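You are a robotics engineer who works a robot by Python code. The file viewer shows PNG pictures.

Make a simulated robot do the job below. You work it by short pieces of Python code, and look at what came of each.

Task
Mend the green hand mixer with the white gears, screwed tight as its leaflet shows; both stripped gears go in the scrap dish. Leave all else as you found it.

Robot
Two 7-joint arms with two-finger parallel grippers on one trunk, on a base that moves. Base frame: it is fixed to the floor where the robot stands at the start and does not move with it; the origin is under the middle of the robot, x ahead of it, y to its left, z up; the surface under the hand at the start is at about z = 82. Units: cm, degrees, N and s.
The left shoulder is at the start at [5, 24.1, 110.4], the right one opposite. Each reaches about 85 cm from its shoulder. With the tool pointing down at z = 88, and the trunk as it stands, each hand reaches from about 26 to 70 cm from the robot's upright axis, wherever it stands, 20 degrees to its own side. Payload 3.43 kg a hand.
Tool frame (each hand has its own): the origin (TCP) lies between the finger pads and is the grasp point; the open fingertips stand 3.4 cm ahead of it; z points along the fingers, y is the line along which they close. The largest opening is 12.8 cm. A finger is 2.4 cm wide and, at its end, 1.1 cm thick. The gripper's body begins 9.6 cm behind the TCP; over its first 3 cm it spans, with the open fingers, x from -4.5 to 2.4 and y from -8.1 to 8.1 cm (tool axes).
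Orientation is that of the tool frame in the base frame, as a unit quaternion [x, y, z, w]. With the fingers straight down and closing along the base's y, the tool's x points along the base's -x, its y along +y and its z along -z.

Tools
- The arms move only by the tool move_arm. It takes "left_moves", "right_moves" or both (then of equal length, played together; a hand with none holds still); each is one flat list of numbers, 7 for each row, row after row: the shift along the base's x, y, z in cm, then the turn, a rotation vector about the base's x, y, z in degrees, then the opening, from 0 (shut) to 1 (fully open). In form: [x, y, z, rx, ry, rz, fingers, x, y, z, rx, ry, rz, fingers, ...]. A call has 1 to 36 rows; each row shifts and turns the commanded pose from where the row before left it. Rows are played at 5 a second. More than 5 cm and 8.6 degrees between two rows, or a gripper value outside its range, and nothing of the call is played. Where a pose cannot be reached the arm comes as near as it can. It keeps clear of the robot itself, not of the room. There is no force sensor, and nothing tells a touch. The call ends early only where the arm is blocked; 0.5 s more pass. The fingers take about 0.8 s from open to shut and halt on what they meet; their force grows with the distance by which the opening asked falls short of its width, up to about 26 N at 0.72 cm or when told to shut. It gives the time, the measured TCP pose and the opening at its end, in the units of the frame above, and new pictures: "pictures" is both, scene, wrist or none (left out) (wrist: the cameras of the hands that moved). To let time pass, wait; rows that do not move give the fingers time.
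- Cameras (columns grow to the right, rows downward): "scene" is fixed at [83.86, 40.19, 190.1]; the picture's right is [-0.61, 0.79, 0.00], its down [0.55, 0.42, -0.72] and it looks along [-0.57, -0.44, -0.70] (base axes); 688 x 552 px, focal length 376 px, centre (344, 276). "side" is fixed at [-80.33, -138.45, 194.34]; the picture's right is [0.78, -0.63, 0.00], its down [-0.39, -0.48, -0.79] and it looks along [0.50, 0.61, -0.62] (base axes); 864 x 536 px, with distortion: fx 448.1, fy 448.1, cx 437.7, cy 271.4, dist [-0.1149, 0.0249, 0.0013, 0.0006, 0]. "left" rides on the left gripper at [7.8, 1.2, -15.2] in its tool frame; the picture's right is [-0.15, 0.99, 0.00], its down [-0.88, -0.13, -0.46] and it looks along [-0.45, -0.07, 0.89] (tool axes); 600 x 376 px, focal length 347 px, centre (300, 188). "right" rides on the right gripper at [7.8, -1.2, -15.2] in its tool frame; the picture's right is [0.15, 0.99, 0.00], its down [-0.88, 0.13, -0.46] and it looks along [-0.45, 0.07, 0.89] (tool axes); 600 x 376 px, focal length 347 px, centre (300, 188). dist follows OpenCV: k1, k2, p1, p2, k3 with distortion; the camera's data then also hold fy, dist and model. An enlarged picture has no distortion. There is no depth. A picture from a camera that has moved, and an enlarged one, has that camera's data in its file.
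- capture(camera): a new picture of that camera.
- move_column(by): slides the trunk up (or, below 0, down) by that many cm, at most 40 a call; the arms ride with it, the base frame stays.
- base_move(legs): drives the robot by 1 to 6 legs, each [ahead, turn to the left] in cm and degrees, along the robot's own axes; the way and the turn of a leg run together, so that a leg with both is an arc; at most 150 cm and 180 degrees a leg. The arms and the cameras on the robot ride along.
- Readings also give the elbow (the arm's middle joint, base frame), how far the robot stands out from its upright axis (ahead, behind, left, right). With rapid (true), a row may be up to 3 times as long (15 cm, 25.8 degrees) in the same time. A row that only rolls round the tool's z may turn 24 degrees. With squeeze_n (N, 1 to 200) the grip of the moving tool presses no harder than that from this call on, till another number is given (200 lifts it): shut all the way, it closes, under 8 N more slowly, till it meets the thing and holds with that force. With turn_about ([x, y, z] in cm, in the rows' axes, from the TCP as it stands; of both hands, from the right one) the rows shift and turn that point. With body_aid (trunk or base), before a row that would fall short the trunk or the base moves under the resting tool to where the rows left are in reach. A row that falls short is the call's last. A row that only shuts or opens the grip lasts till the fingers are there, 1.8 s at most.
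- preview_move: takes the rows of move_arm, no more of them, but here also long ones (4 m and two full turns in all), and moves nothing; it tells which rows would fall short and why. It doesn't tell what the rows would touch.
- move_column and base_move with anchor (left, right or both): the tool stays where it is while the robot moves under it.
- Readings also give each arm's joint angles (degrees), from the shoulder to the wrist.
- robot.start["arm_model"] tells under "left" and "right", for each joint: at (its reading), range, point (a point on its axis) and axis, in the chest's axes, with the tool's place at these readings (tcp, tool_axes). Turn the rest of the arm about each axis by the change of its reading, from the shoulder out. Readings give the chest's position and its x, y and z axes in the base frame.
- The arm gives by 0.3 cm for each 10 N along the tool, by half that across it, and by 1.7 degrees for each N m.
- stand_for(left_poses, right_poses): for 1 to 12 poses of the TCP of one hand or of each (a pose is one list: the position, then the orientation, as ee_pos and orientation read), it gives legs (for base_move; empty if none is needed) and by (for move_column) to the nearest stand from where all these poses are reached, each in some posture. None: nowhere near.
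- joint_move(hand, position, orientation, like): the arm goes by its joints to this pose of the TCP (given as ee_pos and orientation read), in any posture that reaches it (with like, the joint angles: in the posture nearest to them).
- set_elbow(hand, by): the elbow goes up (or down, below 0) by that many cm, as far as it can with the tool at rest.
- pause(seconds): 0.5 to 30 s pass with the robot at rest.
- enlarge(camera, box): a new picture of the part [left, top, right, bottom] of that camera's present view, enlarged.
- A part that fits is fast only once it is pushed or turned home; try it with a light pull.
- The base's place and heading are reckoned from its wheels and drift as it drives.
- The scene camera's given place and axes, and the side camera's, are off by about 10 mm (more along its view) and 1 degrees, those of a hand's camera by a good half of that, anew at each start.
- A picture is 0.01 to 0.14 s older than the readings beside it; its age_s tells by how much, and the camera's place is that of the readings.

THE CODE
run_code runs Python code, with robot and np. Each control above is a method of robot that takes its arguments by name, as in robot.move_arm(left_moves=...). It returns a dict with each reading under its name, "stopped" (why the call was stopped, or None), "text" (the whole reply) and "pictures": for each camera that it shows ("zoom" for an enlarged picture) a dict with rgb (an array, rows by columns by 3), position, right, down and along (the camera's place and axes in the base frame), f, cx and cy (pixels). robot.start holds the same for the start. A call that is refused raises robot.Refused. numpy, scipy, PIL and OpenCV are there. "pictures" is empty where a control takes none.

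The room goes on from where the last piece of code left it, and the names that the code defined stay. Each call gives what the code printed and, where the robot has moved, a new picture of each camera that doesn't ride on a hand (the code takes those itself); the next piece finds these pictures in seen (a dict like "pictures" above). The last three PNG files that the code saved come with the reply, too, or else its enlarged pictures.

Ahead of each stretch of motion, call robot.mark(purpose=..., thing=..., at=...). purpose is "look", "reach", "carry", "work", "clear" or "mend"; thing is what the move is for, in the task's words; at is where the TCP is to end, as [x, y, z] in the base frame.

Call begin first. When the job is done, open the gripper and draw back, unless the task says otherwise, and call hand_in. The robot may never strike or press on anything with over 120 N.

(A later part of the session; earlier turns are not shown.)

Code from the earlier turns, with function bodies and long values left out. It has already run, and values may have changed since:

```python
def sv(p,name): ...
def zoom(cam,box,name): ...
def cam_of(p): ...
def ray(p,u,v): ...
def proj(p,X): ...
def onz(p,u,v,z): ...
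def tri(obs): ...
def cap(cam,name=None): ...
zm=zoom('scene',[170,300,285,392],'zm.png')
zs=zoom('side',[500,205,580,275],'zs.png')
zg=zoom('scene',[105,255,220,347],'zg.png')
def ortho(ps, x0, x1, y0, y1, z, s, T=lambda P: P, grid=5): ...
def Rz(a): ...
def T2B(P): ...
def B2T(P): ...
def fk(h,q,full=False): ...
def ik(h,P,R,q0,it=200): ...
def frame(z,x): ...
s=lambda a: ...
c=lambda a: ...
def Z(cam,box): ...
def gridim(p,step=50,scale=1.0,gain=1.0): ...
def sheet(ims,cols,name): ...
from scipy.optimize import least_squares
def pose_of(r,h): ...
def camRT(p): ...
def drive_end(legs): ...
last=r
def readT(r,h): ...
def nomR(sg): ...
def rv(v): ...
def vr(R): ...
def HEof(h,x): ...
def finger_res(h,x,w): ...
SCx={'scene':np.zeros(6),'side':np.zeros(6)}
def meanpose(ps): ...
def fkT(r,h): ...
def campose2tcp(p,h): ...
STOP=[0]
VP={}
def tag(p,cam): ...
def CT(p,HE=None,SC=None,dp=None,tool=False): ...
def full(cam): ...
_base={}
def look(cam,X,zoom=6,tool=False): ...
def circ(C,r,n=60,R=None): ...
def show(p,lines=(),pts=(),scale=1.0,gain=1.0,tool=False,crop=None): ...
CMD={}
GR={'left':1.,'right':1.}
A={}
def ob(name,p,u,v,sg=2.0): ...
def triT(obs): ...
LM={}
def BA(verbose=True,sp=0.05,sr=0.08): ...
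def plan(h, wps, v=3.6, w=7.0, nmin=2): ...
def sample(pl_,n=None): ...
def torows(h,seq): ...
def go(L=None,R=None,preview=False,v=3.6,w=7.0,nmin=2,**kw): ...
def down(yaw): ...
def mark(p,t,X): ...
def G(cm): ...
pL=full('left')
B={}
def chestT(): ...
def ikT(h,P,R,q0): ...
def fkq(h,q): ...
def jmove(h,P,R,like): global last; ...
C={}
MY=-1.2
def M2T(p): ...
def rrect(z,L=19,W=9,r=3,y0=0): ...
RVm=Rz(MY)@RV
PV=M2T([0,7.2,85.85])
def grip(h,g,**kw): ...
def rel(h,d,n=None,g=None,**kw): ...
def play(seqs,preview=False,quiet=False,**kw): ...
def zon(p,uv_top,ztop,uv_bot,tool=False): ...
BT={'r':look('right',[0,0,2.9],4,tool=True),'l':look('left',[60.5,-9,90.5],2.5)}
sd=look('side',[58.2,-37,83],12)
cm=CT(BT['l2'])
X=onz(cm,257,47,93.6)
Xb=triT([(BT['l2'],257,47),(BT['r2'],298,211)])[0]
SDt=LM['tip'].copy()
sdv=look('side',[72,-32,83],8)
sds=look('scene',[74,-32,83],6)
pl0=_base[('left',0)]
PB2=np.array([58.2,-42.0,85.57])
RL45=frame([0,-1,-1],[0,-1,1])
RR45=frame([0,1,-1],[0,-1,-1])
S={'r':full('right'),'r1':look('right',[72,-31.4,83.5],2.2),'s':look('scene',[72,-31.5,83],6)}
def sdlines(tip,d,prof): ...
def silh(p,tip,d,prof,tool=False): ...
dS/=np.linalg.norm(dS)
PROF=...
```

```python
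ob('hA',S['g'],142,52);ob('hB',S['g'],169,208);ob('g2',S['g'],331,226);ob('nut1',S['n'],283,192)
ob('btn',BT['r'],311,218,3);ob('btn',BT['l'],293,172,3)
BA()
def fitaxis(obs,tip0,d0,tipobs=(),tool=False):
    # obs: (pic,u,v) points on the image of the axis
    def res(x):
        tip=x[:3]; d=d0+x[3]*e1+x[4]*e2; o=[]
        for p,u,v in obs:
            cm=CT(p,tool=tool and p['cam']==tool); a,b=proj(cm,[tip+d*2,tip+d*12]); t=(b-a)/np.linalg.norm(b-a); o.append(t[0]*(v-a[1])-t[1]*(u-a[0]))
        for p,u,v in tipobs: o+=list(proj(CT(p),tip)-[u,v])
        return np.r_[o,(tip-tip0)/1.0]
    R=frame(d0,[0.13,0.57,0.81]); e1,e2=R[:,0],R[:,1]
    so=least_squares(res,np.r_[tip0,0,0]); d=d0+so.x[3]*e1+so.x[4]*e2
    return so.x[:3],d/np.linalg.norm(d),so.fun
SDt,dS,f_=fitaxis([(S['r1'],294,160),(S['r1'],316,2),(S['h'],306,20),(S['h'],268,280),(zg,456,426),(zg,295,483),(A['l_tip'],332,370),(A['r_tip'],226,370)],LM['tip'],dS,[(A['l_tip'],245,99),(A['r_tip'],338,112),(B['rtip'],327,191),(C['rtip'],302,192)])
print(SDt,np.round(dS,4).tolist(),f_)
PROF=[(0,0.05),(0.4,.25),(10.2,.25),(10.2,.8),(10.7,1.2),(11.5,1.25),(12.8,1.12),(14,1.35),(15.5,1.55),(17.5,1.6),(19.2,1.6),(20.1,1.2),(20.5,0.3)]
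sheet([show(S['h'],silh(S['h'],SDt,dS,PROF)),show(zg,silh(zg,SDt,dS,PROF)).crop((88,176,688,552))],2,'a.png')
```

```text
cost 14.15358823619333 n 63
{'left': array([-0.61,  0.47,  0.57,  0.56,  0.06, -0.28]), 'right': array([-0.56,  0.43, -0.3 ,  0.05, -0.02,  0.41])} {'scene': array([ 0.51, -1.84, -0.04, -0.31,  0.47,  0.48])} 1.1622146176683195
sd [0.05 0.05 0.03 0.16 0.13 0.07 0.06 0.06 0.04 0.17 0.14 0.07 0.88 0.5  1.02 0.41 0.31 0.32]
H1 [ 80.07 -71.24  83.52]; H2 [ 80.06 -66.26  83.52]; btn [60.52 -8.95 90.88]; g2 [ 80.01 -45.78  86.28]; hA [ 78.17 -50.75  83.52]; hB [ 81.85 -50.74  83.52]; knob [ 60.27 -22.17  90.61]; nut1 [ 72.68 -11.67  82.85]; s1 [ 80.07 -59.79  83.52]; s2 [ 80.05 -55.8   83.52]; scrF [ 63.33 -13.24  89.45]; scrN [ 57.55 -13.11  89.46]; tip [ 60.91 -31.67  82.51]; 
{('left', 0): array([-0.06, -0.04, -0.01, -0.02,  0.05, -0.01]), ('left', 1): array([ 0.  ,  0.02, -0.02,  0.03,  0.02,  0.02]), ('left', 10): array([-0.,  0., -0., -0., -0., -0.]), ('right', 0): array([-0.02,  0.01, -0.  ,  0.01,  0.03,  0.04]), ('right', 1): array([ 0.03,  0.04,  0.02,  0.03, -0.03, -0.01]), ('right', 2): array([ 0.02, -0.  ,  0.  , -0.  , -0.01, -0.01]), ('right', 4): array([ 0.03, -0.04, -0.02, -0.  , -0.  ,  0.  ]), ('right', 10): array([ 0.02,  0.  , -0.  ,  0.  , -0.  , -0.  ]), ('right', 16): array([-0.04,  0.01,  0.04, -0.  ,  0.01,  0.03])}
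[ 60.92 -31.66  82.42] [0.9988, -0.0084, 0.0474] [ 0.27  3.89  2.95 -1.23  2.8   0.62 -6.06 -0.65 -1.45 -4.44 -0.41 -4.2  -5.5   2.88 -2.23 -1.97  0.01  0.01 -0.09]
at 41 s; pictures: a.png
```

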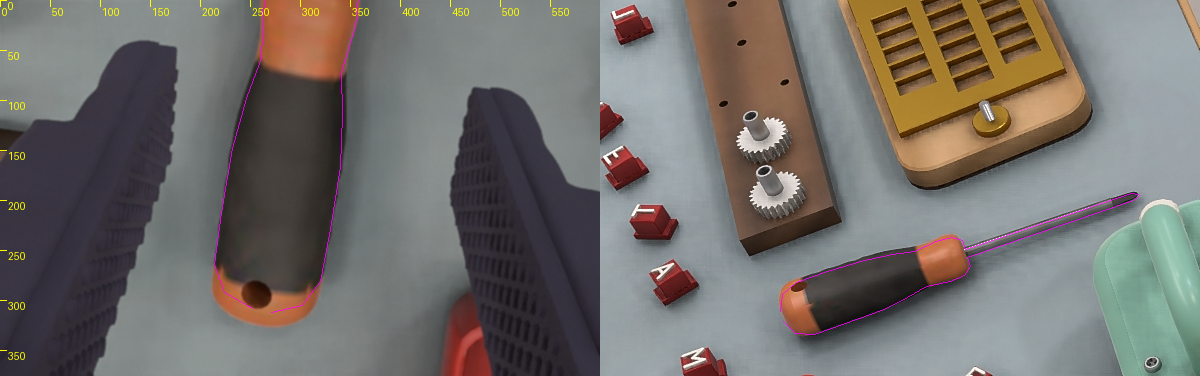

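```python
dS=np.array([0.998,-0.006,0.064]); dS/=np.linalg.norm(dS); SDt=np.array([60.92,-31.66,82.48])
RS=frame(np.array([0,0,-1.])-dS*(dS@[0,0,-1.]),-dS); PS=SDt+dS*11.45-RS[:,2]*2.55
print(PS)
go(R=[(PS-RS[:,2]*3,RS,G(4.6),2.5),(PS,RS,None,1.5)])
grip('right',0)
S['pose']=CMD['right']; S['g0']=look('right',[0,0,2.5],2,tool=True)
aH=RL45[:,2]; HL=np.array([60.5,-10,111.]); HR=HL+aH*(17.3-11.45)-RR45[:,2]*2.55
mark('carry','screwdriver',HR)
Rw=[(PS+[0,0,5],None,None,2.5),([69,-28,101],rv(vr(RR45@RS.T)*0.2)@RS),(HR,RR45)]
Lw=[(HL-aH*10,RL45,G(6))]
go(R=Rw,L=Lw,preview=True)
go(R=Rw,L=Lw)
S['H']={'r':full('right'),'l':full('left'),'s':look('scene',HL+aH*6,4),'side':look('side',HL+aH*6,6)}
tipH=HL+aH*17.3
sheet([show(S['H'][k],silh(S['H'][k],tipH,-aH,PROF)) for k in 'rl']+[show(S['H']['s'],silh(S['H']['s'],tipH,-aH,PROF)).crop((44,90,644,466)),show(S['g0'])],2,'a.png')
```

```text
[ 72.18 -31.73  85.76]
right n 5 t 42.4 pos [ 72.35 -31.68  85.8 ] err [0.17 0.05 0.04] [-0.14  0.   -0.05] gap 4.6 q [94, 36, -110, 102, 86, -71, 66]
right n 1 t 43.1 pos [ 72.34 -31.68  85.78] err [0.16 0.05 0.02] [-0.03  0.03 -0.04] gap 2.65 q [94, 36, -110, 102, 86, -71, 66]
18 rows: every row is in reach
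left n 18 t 47.2 pos [ 60.41  -3.05 118.23] err [-0.09 -0.12  0.16] [ 0.31 -0.11  0.22] gap 5.94 q [101, 66, -63, 120, -47, 78, -23]
right n 18 t 47.2 pos [ 60.53 -15.86 108.8 ] err [0.03 0.07 0.13] [0.12 0.18 0.04] gap 2.64 q [96, 47, -77, 125, 113, -57, -13]
at 47 s; pictures: scene, side, a.png
```

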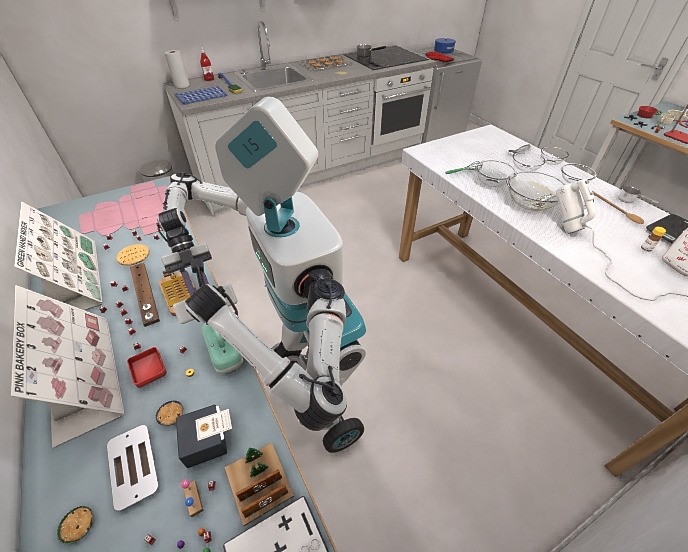

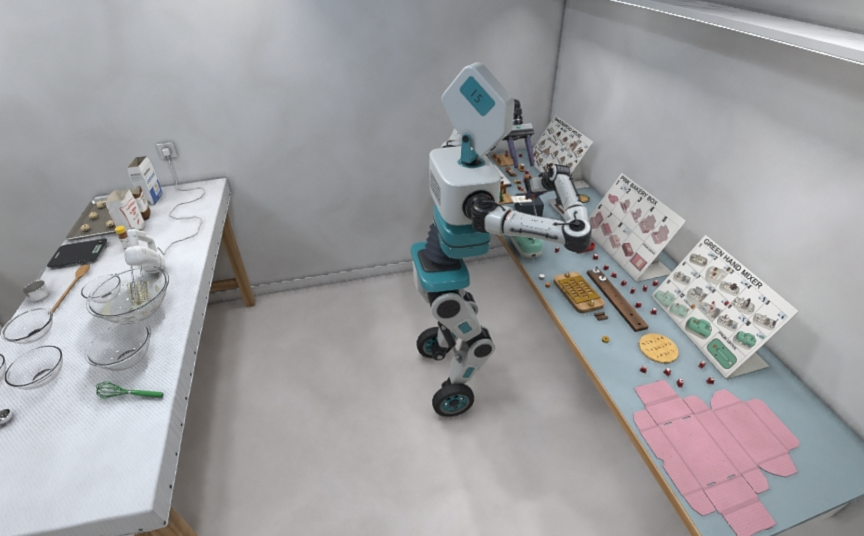

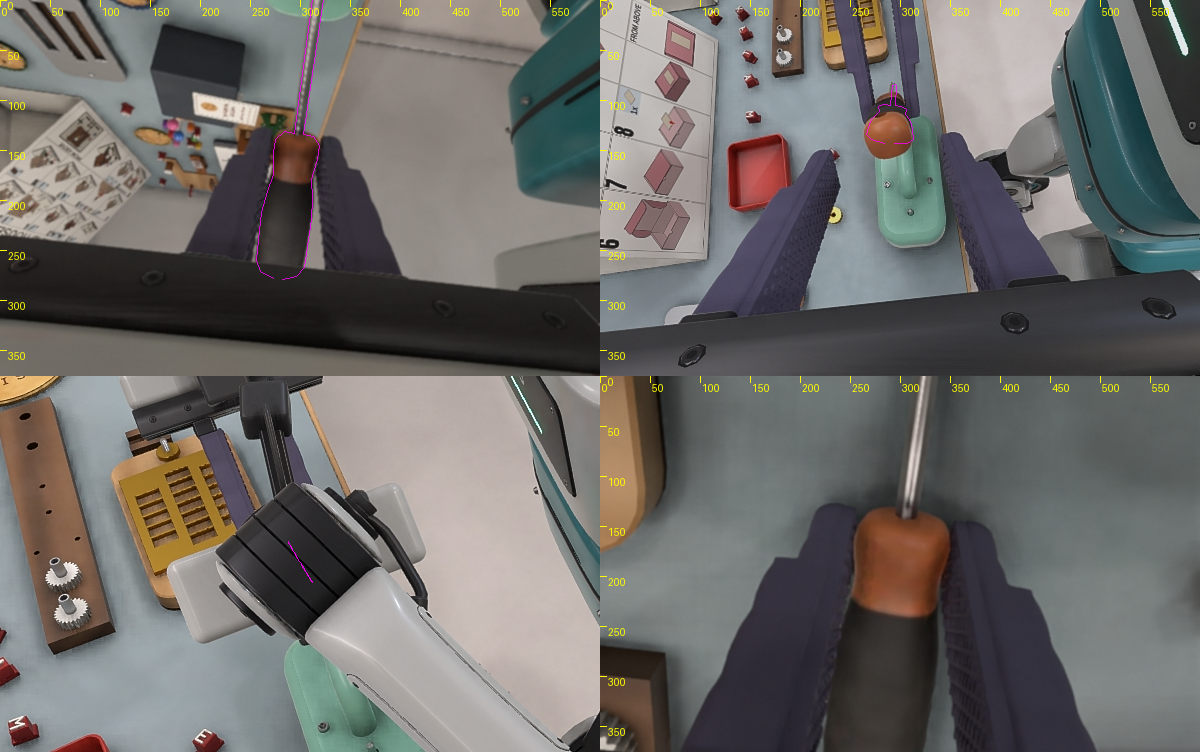

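```python
H=S['H']
H['l1']=look('left',HL+aH*3,4); H['r1']=look('right',HL+aH*9,2.5); H['side2']=look('side',HL+aH*5,9)
def sdov(p,tip,d,tool=False): return silh(p,tip,d,PROF,tool)+sdlines(tip,d,[(10.2,.25),(19.2,1.6)])
sheet([show(H['l1'],sdov(H['l1'],tipH,-aH),pts=[tipH]),show(H['r1'],sdov(H['r1'],tipH,-aH)),show(H['side2']).crop((132,80,732,456))],2,'a.png')
```

```text
at 47 s; pictures: a.png
```

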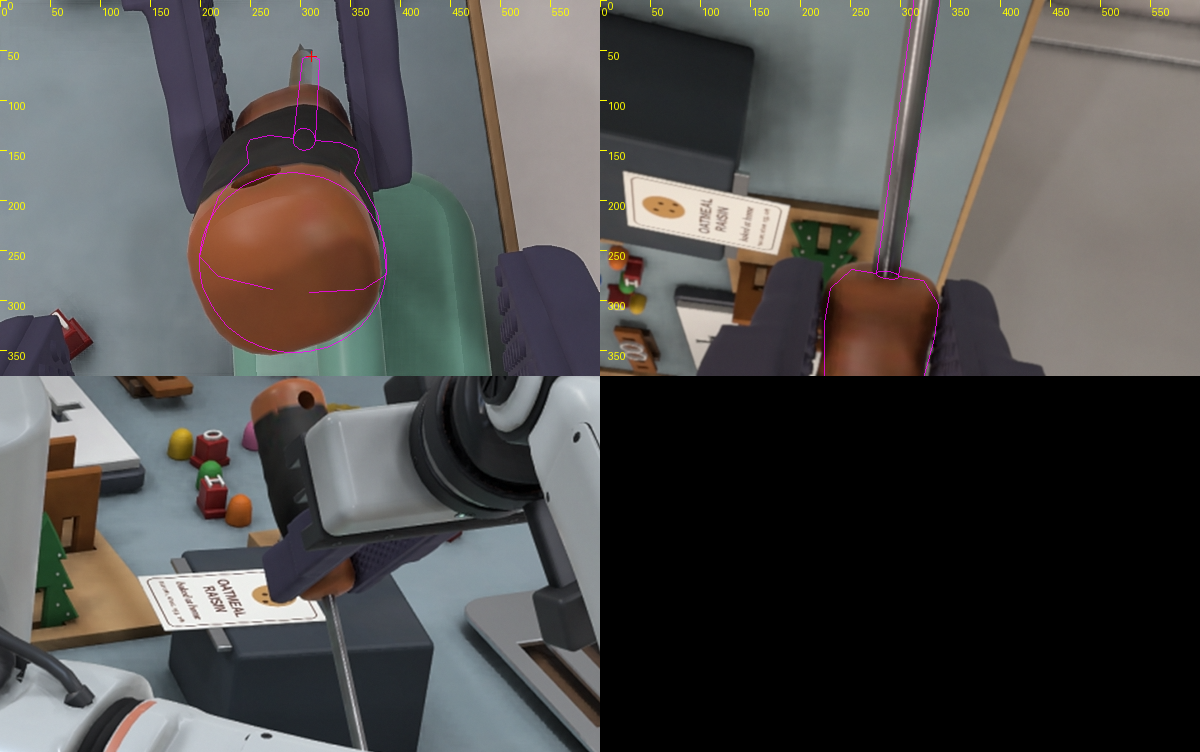

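```python
def ontoolz(p,u,v,z): return onz(CT(p,tool=True),u,v,z)
b_=ontoolz(H['l1'],286,260,10+17.3-19.2); t_=ontoolz(H['l1'],302,51,10+17.3)
print(b_,t_)
P,R=CMD['left']; d_=(t_-b_)/np.linalg.norm(t_-b_)
RLg=frame(R@d_,R[:,0]); PLg=P+R@(t_-d_*17.3); print(PLg,vr(RLg@R.T))
mark('reach','screwdriver handle',PLg)
go(L=[(PLg-RLg[:,2]*6,RLg,G(5.2),2.5),(PLg,RLg,None,2)])
H['l2']=look('left',[0,0,4],2,tool=True); H['l3']=look('left',[0,0,15],6,tool=True)
tt=np.array([0,0,17.3]); dd=np.array([0,0,-1.])
sheet([show(H['l2'],sdov(H['l2'],tt,dd,True),pts=[tt],tool=True),show(H['l3'],sdov(H['l3'],tt,dd,True),pts=[tt],tool=True)],2,'a.png')
```

```text
[-0.01 -0.18  8.1 ] [ 0.15 -0.29 27.3 ]
[ 60.69 -10.01 111.01] [-0.47 -0.22  0.22]
left n 5 t 48.7 pos [ 60.78  -9.97 111.14] err [0.09 0.04 0.13] [ 0.05  0.05 -0.22] gap 5.2 q [98, 58, -72, 127, -59, 62, -17]
at 49 s; pictures: scene, side, a.png
```

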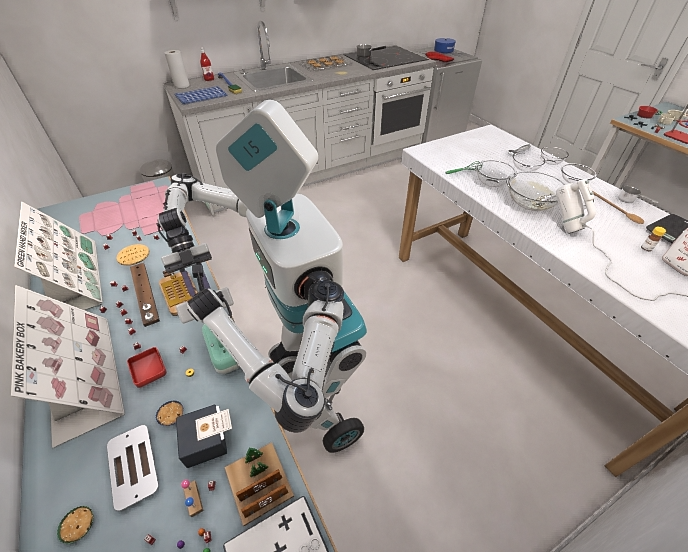

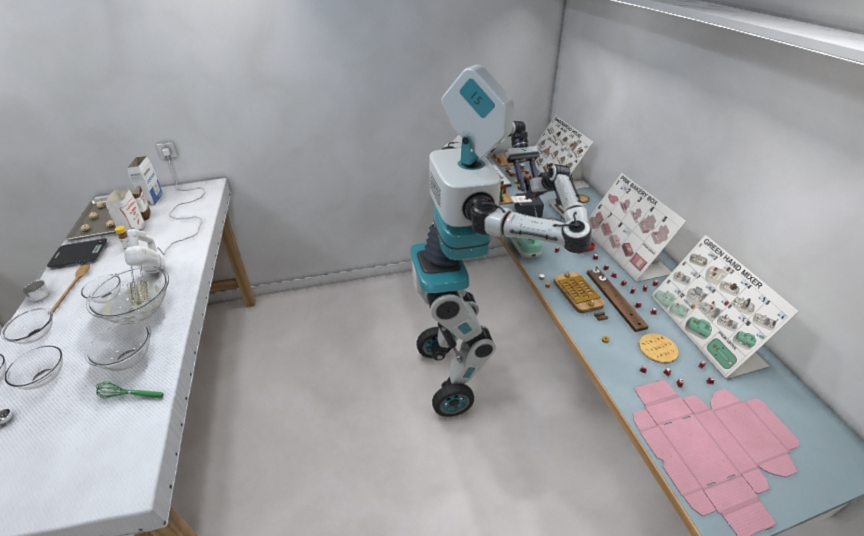

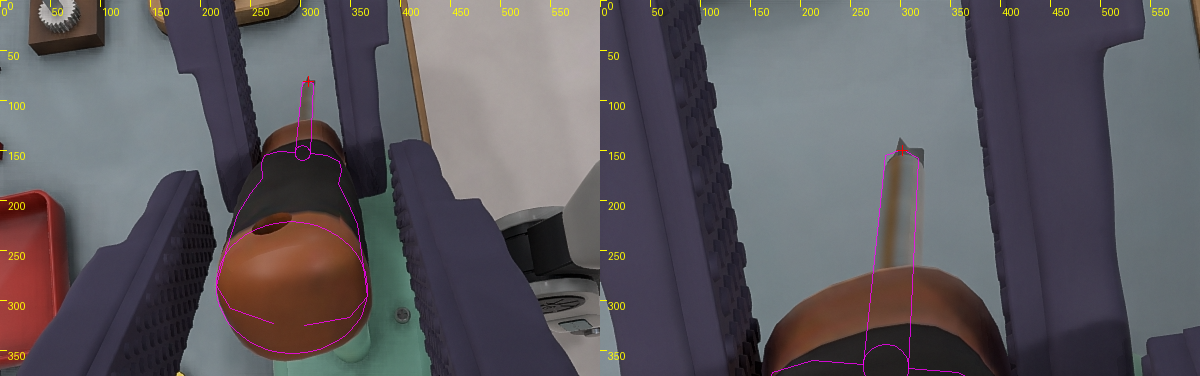

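```python
grip('left',0)
H['l4']=look('left',[0,0,15],6,tool=True)
mark('clear','screwdriver',HR-RR45[:,2]*4)
grip('right',G(5.5),quiet=True)
H['l5']=look('left',[0,0,15],6,tool=True); H['l6']=look('left',[0,0,4],2,tool=True)
H['pose']=(CMD['left'],CMD['right'])
def handle(yf=3.0,yr=-4.55,zt=92.9,rb=2.0):
    o=[[0,yf,89]]+[[0,yf-rb+rb*c(a),zt-rb+rb*s(a)] for a in np.linspace(0,90,8)]+[[0,yr+rb-rb*s(a),zt-rb+rb*c(a)] for a in np.linspace(0,90,8)]+[[0,yr,89]]
    return M2T(o)
def tube(p,path,r=1.05):
    cm=CT(p); t=np.gradient(path,axis=0); n=np.cross(t,path-cm['position']); n/=np.linalg.norm(n,axis=1)[:,None]
    return [path+n*r,path-n*r]
# calibrate the side camera's aim on known points
zs['cam']='side'; zs['stop']=-1; sd_=sd
so=least_squares(lambda x:np.r_[np.concatenate([proj(CT(p,SC={'side':x}),X)-uv for p,X,uv in ((zs,LM['knob'],[380,265]),(zs,LM['scrN'],[267,204]),(zs,LM['tip'],[447,487]),(sdv,LM['g2']*[1,0,1]+[0,-40.78,0],[680,277]))]),x[:3]/1.5,x[3:]/1.],np.zeros(6)); SCx['side']=so.x; print(so.x,so.fun[:8])
hp=handle()
sheet([show(H['l5'],sdov(H['l5'],tt,dd,True),pts=[tt],tool=True),show(H['l6'],sdov(H['l6'],tt,dd,True),pts=[tt],tool=True),show(zs,tube(zs,hp)).crop((50,50,650,426)),show(pL,tube(pL,hp),scale=2).crop((300,0,900,376)),show(B['r1'],tube(B['r1'],hp)),show(zm,tube(zm,hp)).crop((0,50,600,426))],2,'a.png')
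```

```text
left n 1 t 49.4 pos [ 60.76  -9.98 111.12] err [0.07 0.03 0.11] [ 0.06  0.17 -0.34] gap 3.26 q [98, 58, -72, 127, -59, 62, -17]
[ 0.12 -0.65 -0.73 -0.05 -0.32 -0.18] [ 1.14  1.51 -0.53 -0.92 -0.74 -0.14  0.12 -0.43]
at 50 s; pictures: scene, side, a.png
```

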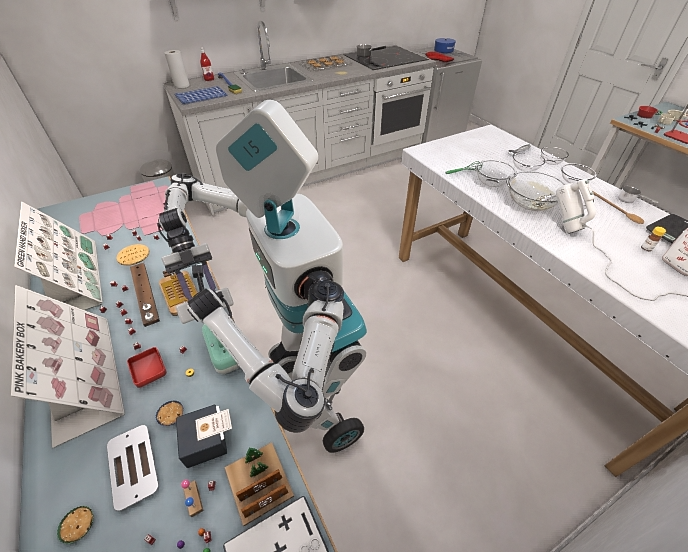

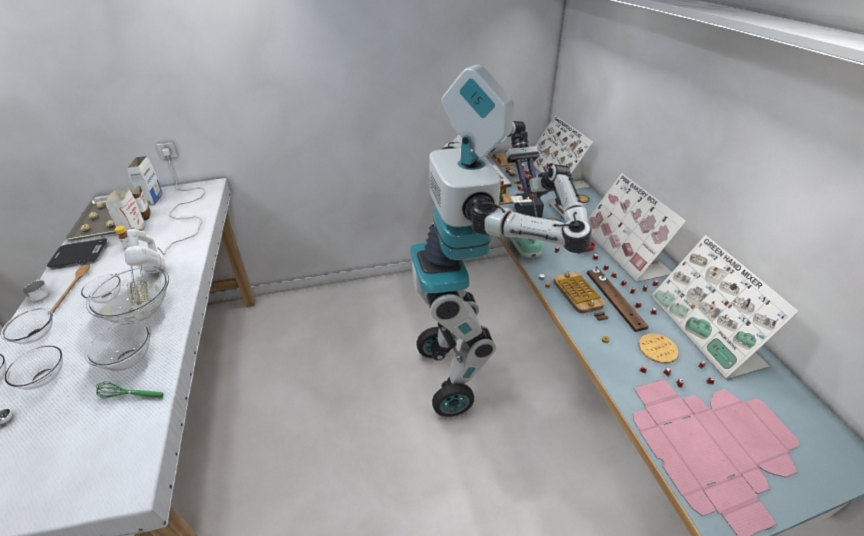

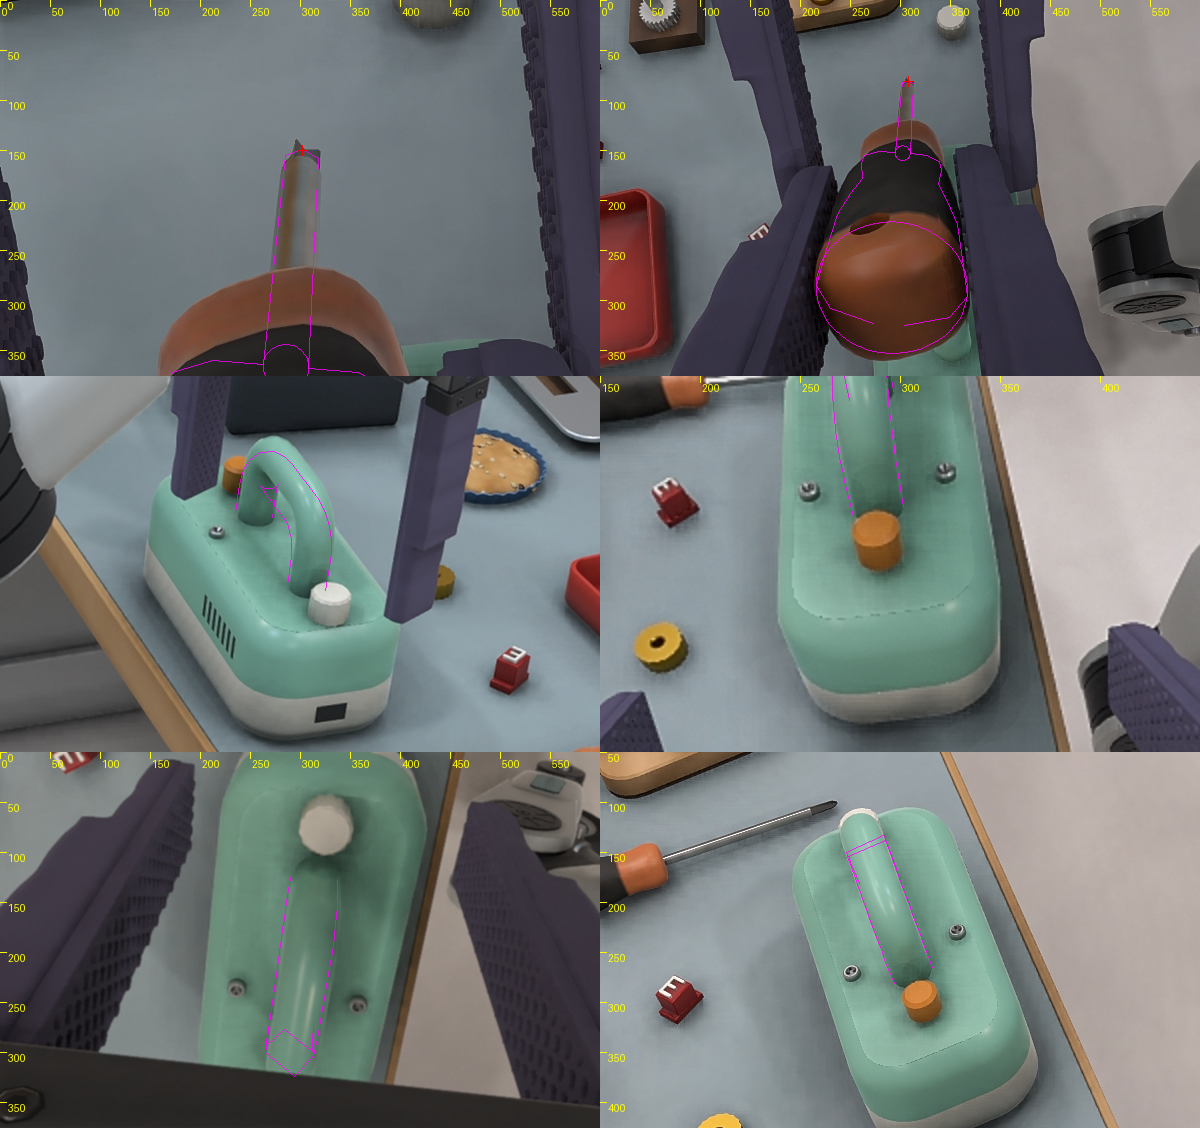

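```python
from scipy.spatial import cKDTree
def boxpts(x,y,z,st=0.8):
    g=[np.linspace(a,b,max(2,int((b-a)/st)+1)) for a,b in (x,y,z)]; return np.stack(np.meshgrid(*g),-1).reshape(-1,3)
def handpts(h,gap,sd=False):
    sy=1.2 if h=='left' else -1.2
    o=[boxpts((-4.5,2.4),(-max(6.3,gap/2+1.7),max(6.3,gap/2+1.7)),(-15,-9.6),1.2),boxpts((-3.6,3.6),(-3.6,3.6),(-28,-15),1.5),boxpts((6.2,10.8),(sy-2,sy+2),(-19,-14)),boxpts((3,8),(-1,1),(-20,-18))]
    for sg in (-1,1):
        o+=[boxpts((-1.2,1.2),(gap/2,gap/2+1.1),(0,3.4),.5)*[1,sg,1],boxpts((-1.2,1.2),(gap/2,gap/2+1.9),(-9.6,0))*[1,sg,1]]
    if sd: o+=[boxpts((-.2,.2),(-.2,.2),(7,17.3),.5),boxpts((-1.2,1.2),(-1.2,1.2),(-3,7))]
    return np.vstack(o)
def clearance(seqs,sd=False):
    n=max(len(s_) for s_ in seqs.values()); out=[]
    for i in range(n):
        W={}
        for h in ('left','right'):
            P,R,g=seqs[h][min(i,len(seqs[h])-1)] if h in seqs else (*CMD[h],GR[h])
            gap=g*12.8 if g>0 else (3.3 if (sd and h=='left') else 2.1)
            W[h]=P+handpts(h,gap,sd and h=='left')@R.T
        out.append(cKDTree(W['left']).query(W['right'])[0].min())
    return np.round(out,1)
def hold(h,n): return [(*CMD[h],GR[h])]*n
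RH=Rz(MY)@RR45; PH=M2T([0,-3.9,94.9])
SF=LM['scrF'].copy(); SN=LM['scrN'].copy()
sR=sample(plan('right',[(HR-RR45[:,2]*5,None,None,2),([60.4,-27,105],RH,G(4.6),1.6),(PH-RH[:,2]*4,None,None,1.6),(PH,None,None,1.3)]))
sL=hold('left',2)+sample(plan('left',[([62,-10.5,113],rv([15,0,0])@down(225)),([63.33,-12.5,112],down(165)),([*SF[:2],108.3],down(112))]))
print(clearance({'left':sL,'right':sR},True)); play({'left':sL,'right':sR},preview=True)
```

```text
[ 1.1  1.1  2.8  4.1  5.3  6.7  8.4 10.1 11.3 12.  12.2 12.3 12.4 11.   9.5  7.9  6.4  5.4  4.6  3.7  3.   2.7  2.5  2.2  2.1  2.   1.9  1.9  1.9]
29 rows: every row is in reach
at 50 s; pictures: scene, side
```

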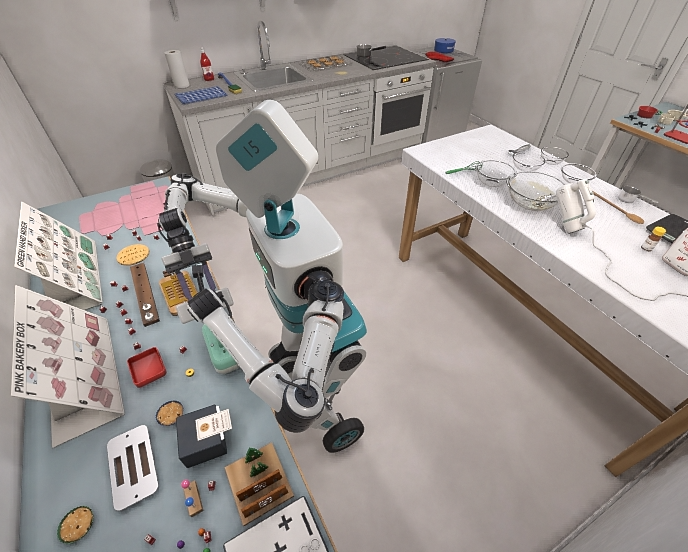

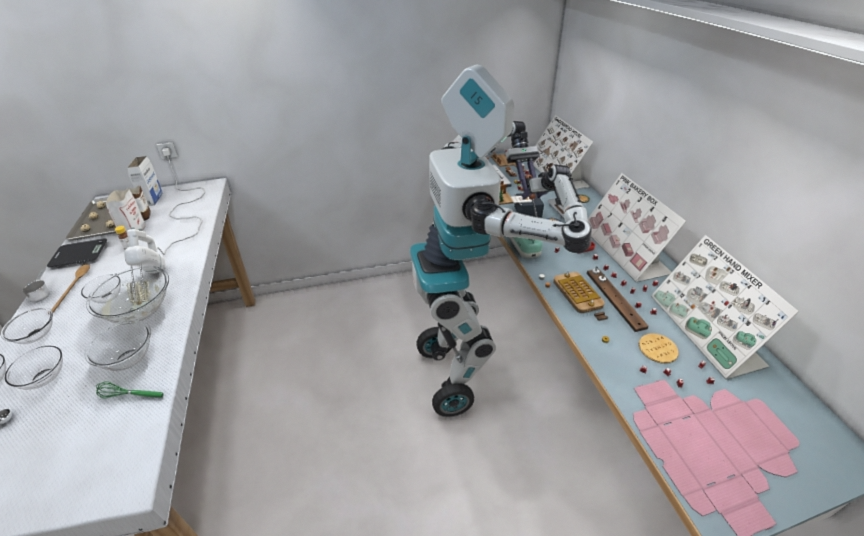

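```python
hp=handle(3.0,-4.7,93.7,2.0); hpd=np.vstack([np.linspace(a,b,6) for a,b in zip(hp,hp[1:])])
dm=[cKDTree(hpd).query(P+np.outer(np.linspace(7,17.3,20),R[:,2]))[0].min()-1.3 for P,R,g in sL]
print(np.round(dm,1)); assert min(dm)>0.8
mark('reach','mixer handle and far screw',[*SF[:2],108.3])
play({'left':sL,'right':sR})
U={'r':look('right',[60.5,-14,91],2),'l':look('left',SF,6),'r2':look('right',SF+[0,0,.7],6),'s':look('scene',SF,8)}
sheet([show(U['r'],tube(U['r'],hp)),show(U['l'],pts=[SF]),show(U['r2'],pts=[SF]),show(U['s'],pts=[SF]).crop((44,90,644,466))],2,'a.png')
```

```text
[5.4 5.4 5.1 4.  2.8 1.8 1.4 1.  0.9 1.5 2.8 4.4 5.7 5.2 4.7 4.1 3.6 3.1 2.6 2.2 1.8 1.7 1.6 1.6 1.6 1.6 1.6 1.6 1.6]
left n 29 t 56.5 pos [ 63.08 -13.19 108.4 ] err [-0.24  0.05  0.1 ] [-0.17  0.19 -0.01] gap 3.26 q [107, 18, -79, 103, -70, 101, -158]
right n 29 t 56.5 pos [ 60.62 -18.68  94.92] err [ 0.27 -0.09  0.02] [ 0.09  0.04 -0.16] gap 4.66 q [78, 54, -86, 129, 95, -47, -21]
at 56 s; pictures: scene, side, a.png
```

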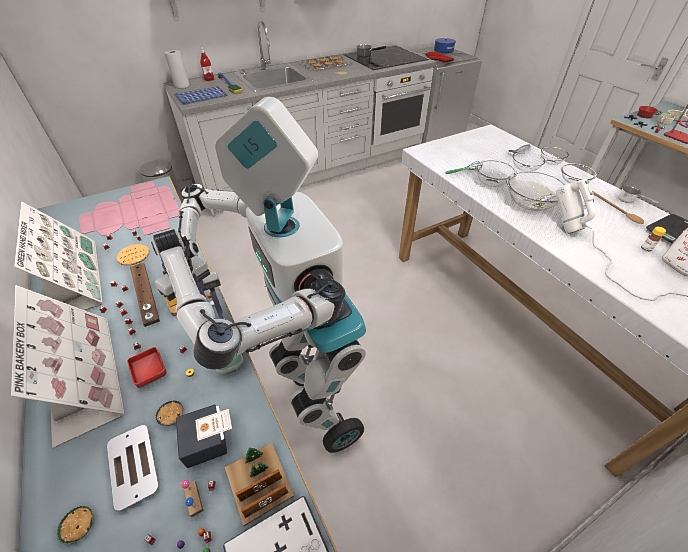

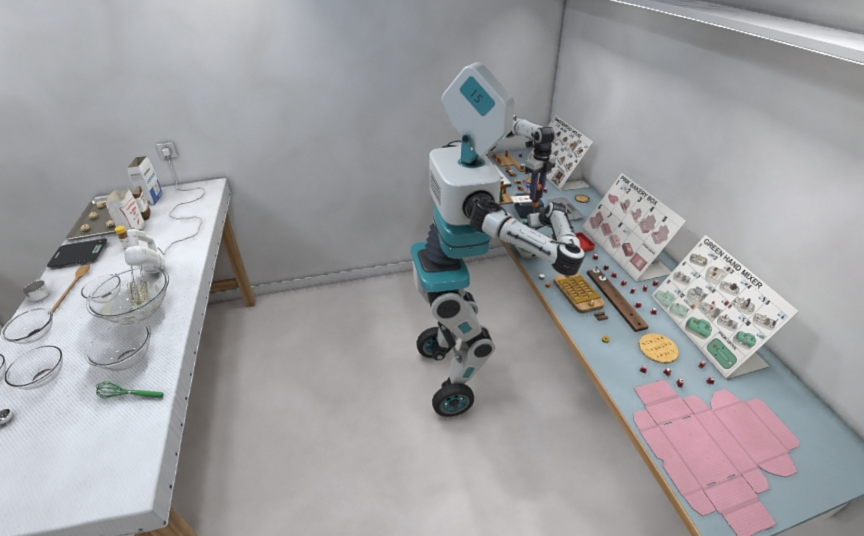

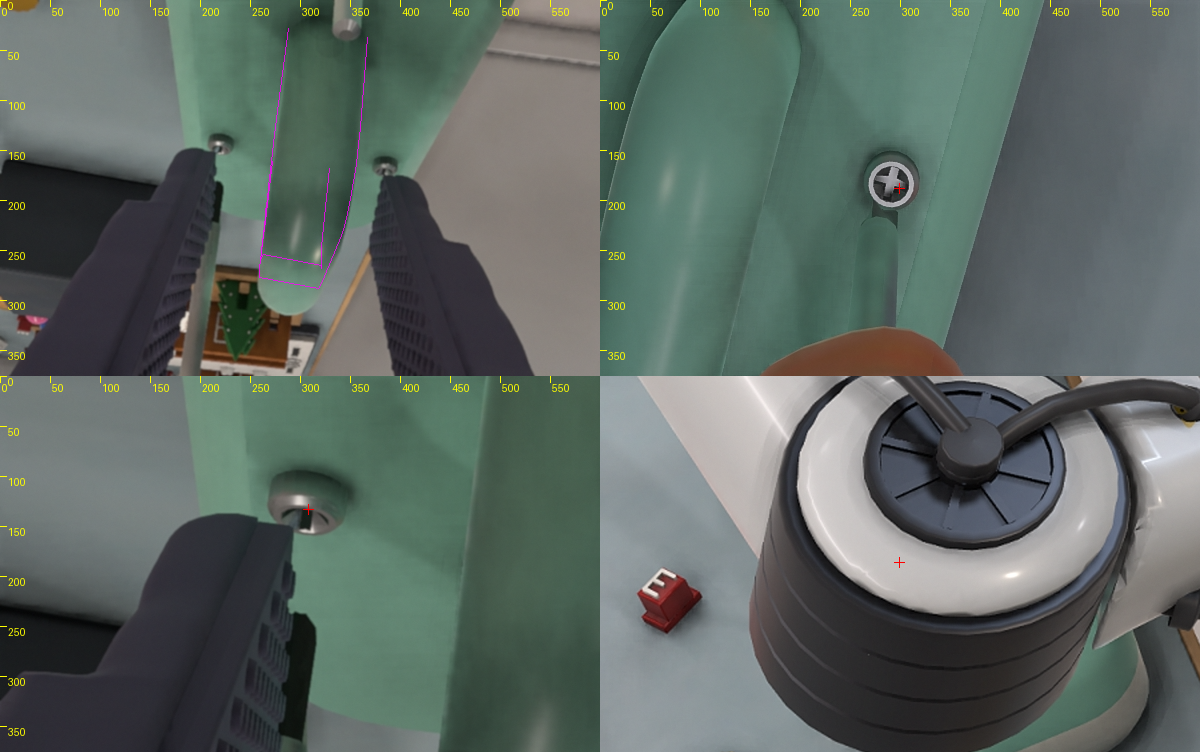

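```python
P,R=CMD['right']
play({'right':[(P+[-0.2,0.03,0],R,G(3.6)),(P+[-0.2,0.03,0],R,0),(P+[-0.2,0.03,0],R,0),(P+[-0.2,0.03,0],R,0)]})
U={'r':look('right',[60.5,-14,91],2),'l':look('left',SF,10),'r2':look('right',SF+[0,0,1.1],6),'side':look('side',SF+[0,0,4],9)}
tipL=lambda: VP[('left',STOP[0])][0]+VP[('left',STOP[0])][1][:,2]*17.3
print(tipL(),readT(last,'left')[0],last['right_finger_gap'])
sheet([show(U['r']),show(U['l'],pts=[SF,tipL()]),show(U['r2'],pts=[SF,tipL()],gain=1.3),show(U['side'],pts=[SF,tipL()]).crop((132,80,732,456))],2,'a.png')
```

```text
right n 4 t 57.6 pos [ 60.38 -18.65  94.87] err [ 0.22 -0.08 -0.03] [ 0.09  0.04 -0.16] gap 1.99 q [78, 54, -86, 130, 94, -46, -20]
[ 63.06 -13.34  91.04] [ 63.09 -13.21 108.37] 1.99
at 58 s; pictures: scene, side, a.png
```

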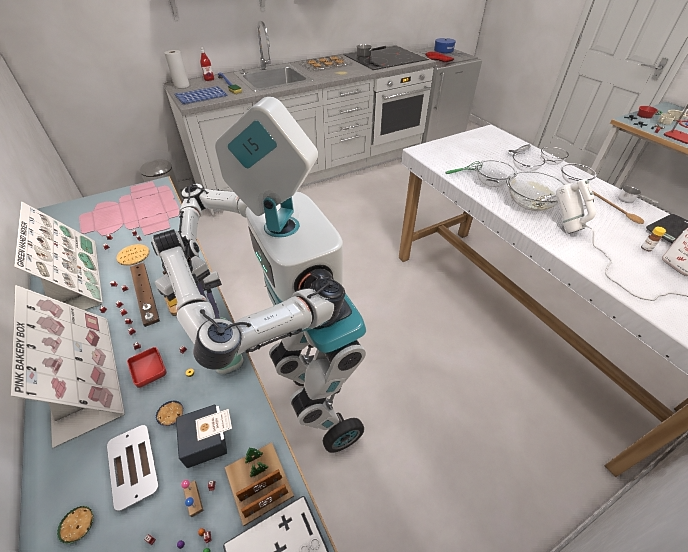

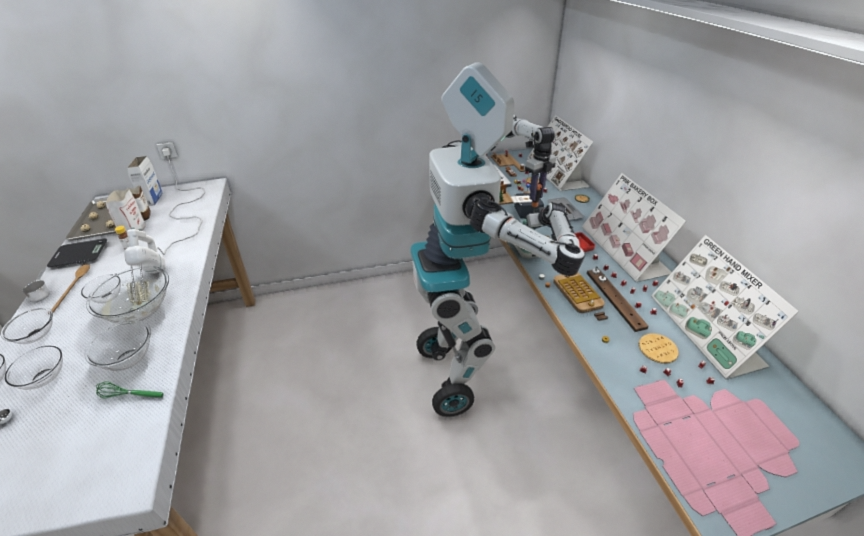

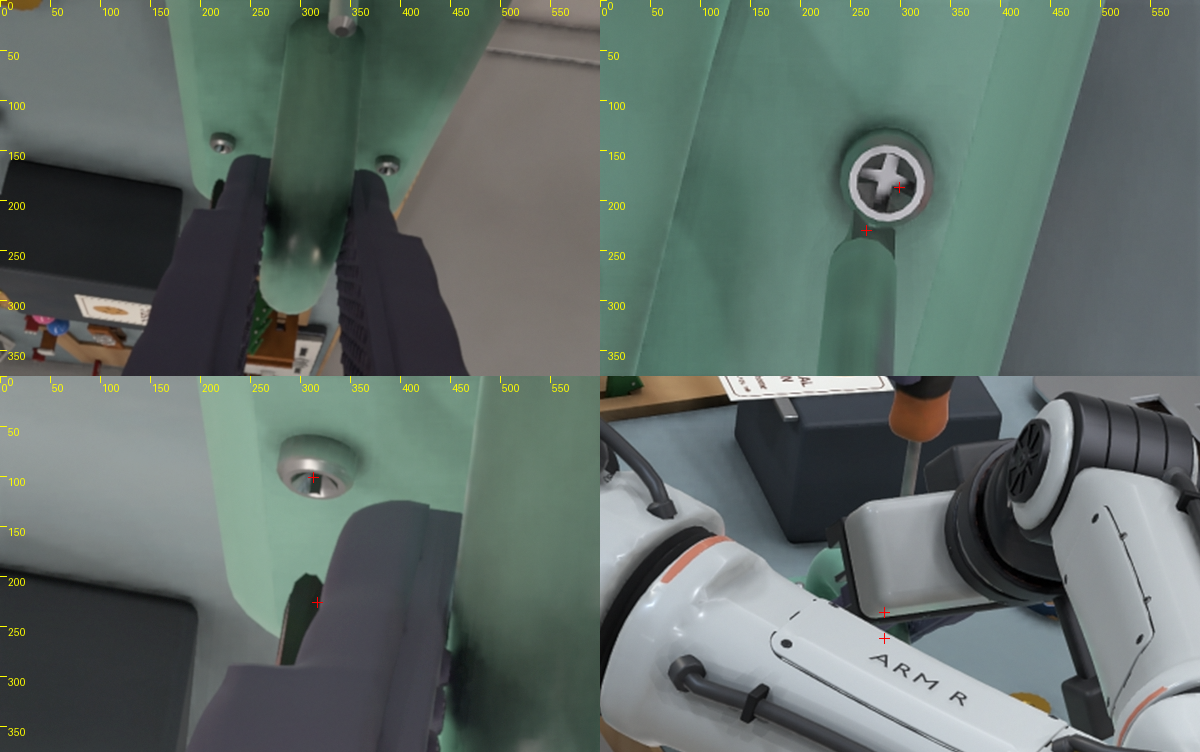

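```python
Xs,e=triT([(U['l'],286,183),(U['r2'],317,107)]); print('screw',Xs,e)
PLv,RLv=VP[('left',STOP[0])]
for Lt in (17.3,17.5,17.7):
    t=onz(CT(U['l'],tool=True),263,267,Lt-1.4); print(Lt,t,proj(CT(U['l'],tool=True),t*(Lt/(Lt-1.4))*[1,1,1]), proj(CT(U['r2']),PLv+RLv@(t*(Lt/(Lt-1.4)))))
Xt,e=triT([(U['l'],268,228),(U['r2'],309,198)]); print('tip',Xt,e,RLv.T@(Xt-PLv)); print(Xs-Xt)
for (u,v) in ((254,210),(294,229)):
    w=onz(CT(U['l'],tool=True),u,v,17.2)-onz(CT(U['l'],tool=True),266,239,17.2); print('wing',np.degrees(np.arctan2(*(RLv@w)[1::-1])),np.linalg.norm(w))
for (u,v,u2,v2) in ((292,156,280,205),(260,177,312,187)):
    w=onz(CT(U['l']),u,v,89.3)-onz(CT(U['l']),u2,v2,89.3); print('slot',np.degrees(np.arctan2(w[1],w[0])))
```

```text
screw [ 63.23 -13.22  89.5 ] [0.046116204166355715, 0.04611620416636427]
17.3 [ 0.   -0.01 15.9 ] [265.82 230.35] [317.72 226.95]
17.5 [-0.05 -0.02 16.1 ] [265.77 231.03] [319.28 208.66]
17.7 [-0.09 -0.03 16.3 ] [265.72 231.69] [320.84 190.4 ]
tip [ 63.13 -13.4   90.73] [0.0567376423741756, 0.0567376423741921] [-0.08  0.05 17.61]
[ 0.1   0.18 -1.23]
wing 125.91425712019537 0.2850632165752486
wing 33.406739170992445 0.27261581835733717
slot 89.62883837636262
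slot -176.9212886373714
at 58 s; pictures: none, as the robot has not moved
```

```python
TIP=np.array([-0.05,-0.01,17.6]); YAW={'left':112.}
def tipcmd(): return CMD['left'][0]+CMD['left'][1]@TIP
def sdrows(path):  # path: list of (tip xyz, yaw)
    return [(np.array(t,float)-down(y)@TIP,down(y),0) for t,y in path]
def sdmove(t1,y1,n=None,**kw):
    t0=tipcmd(); y0=YAW['left']; n=n or max(2,int(np.ceil(abs(y1-y0)/8.4)))
    r=play({'left':sdrows([(t0+(np.array(t1)-t0)*(i+1)/n,y0+(y1-y0)*(i+1)/n) for i in range(n)])},**kw); YAW['left']=y1; return r
# does a fast roll row allow a small shift?
for rows in ([0,0,0,0,0,20,0],[0.03,0.02,0.02,0,0,20,0]):
    print(robot.preview_move(left_moves=rows)['text'])
mark('reach','far screw',[*SF[:2],106.8])
sdmove(tipcmd()+[0.12,0.17,-0.95],169)
def sdlook(X):
    U={'l':look('left',X,10),'r':look('right',X+[0,0,.5],8)}; return U
U=sdlook(SF)
sheet([show(U['l']),show(U['r'],gain=1.4)],2,'a.png')
```

```text
every row is in reach
every row is in reach
left n 7 t 59.4 pos [ 63.35 -13.19 107.32] err [-0.06 -0.09 -0.03] [-0.01  0.11  0.08] gap 3.26 q [111, 19, -86, 104, -68, 96, -103]
at 59 s; pictures: scene, side, a.png
```

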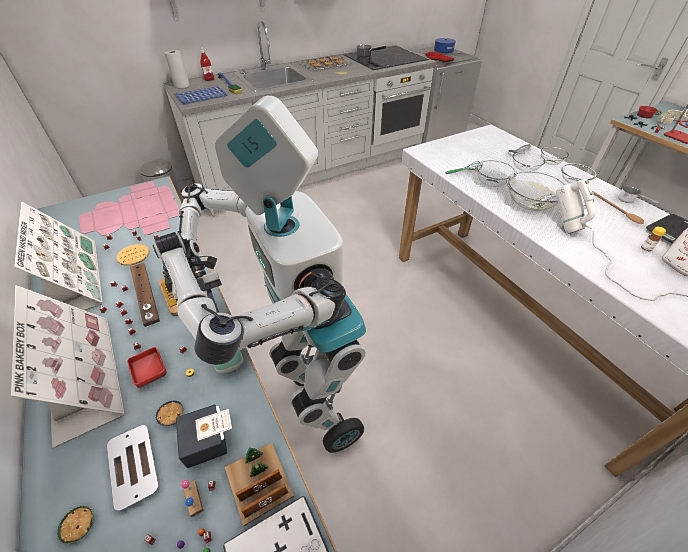

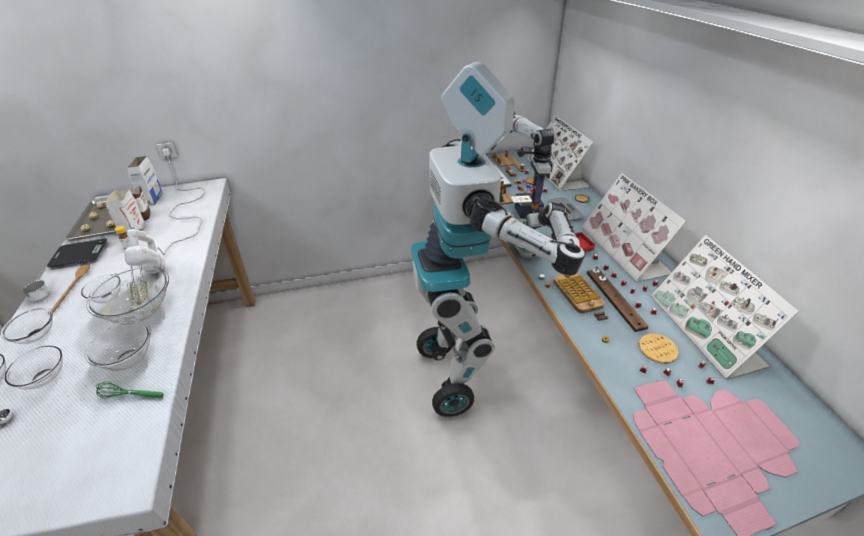

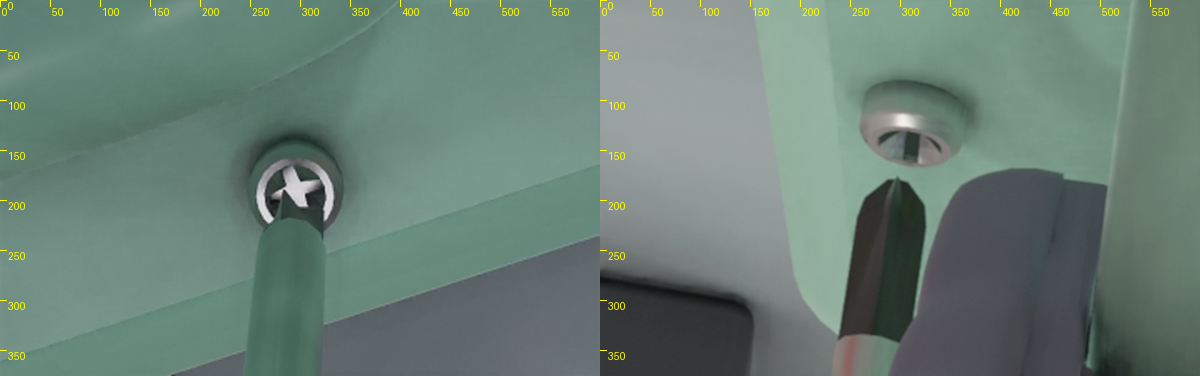

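```python
mark('work','far screw',[*SF[:2],106.7])
t=tipcmd(); play({'left':sdrows([(t+[-0.06,0,-0.2],169),(t+[-0.06,0,-0.45],169),(t+[-0.06,0,-0.7],169)])})
U=sdlook(SF)
sheet([show(U['l']),show(U['r'],gain=1.4)],2,'a.png')
```

```text
left n 3 t 60.2 pos [ 63.29 -13.14 106.83] err [-0.05 -0.04  0.18] [ 0.1   0.13 -0.07] gap 3.26 q [111, 19, -87, 104, -68, 95, -103]
at 60 s; pictures: scene, side, a.png
```

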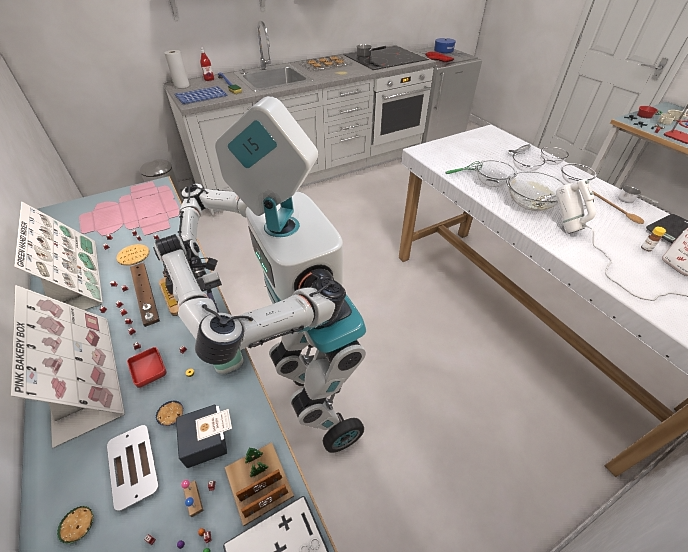

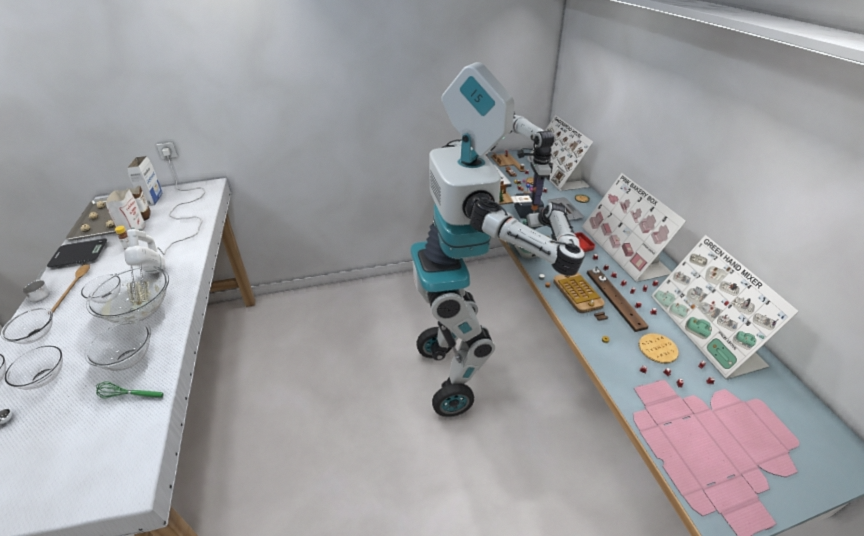

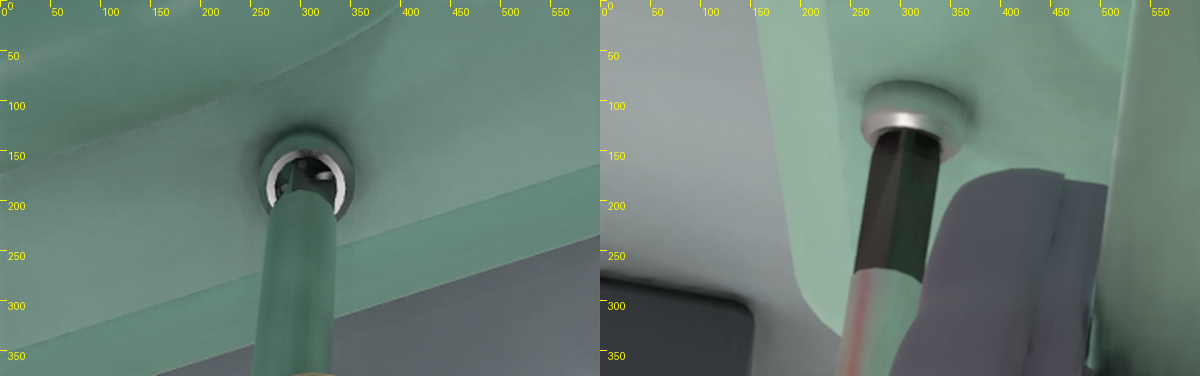

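```python
TF=tipcmd().copy()   # seated, about no preload
play({'left':sdrows([(TF+[0,0,-0.2],169)]+[(TF+[0,0,-0.2],169+90*(i+1)/11) for i in range(11)])}); YAW['left']=259
print(readT(last,'right')[0],vr(readT(last,'right')[1]@CMD['right'][1].T))
U=sdlook(SF)
sheet([show(U['l']),show(U['r'],gain=1.4)],2,'a.png')
```

```text
left n 12 t 63.0 pos [ 63.27 -13.31 106.79] err [-0.1  -0.15  0.34] [ 0.5  -0.11 -0.03] gap 3.26 q [121, 18, -98, 104, -61, 86, -17]
[ 60.36 -18.61  94.87] [ 0.18 -0.02 -0.18]
at 63 s; pictures: scene, side, a.png
```

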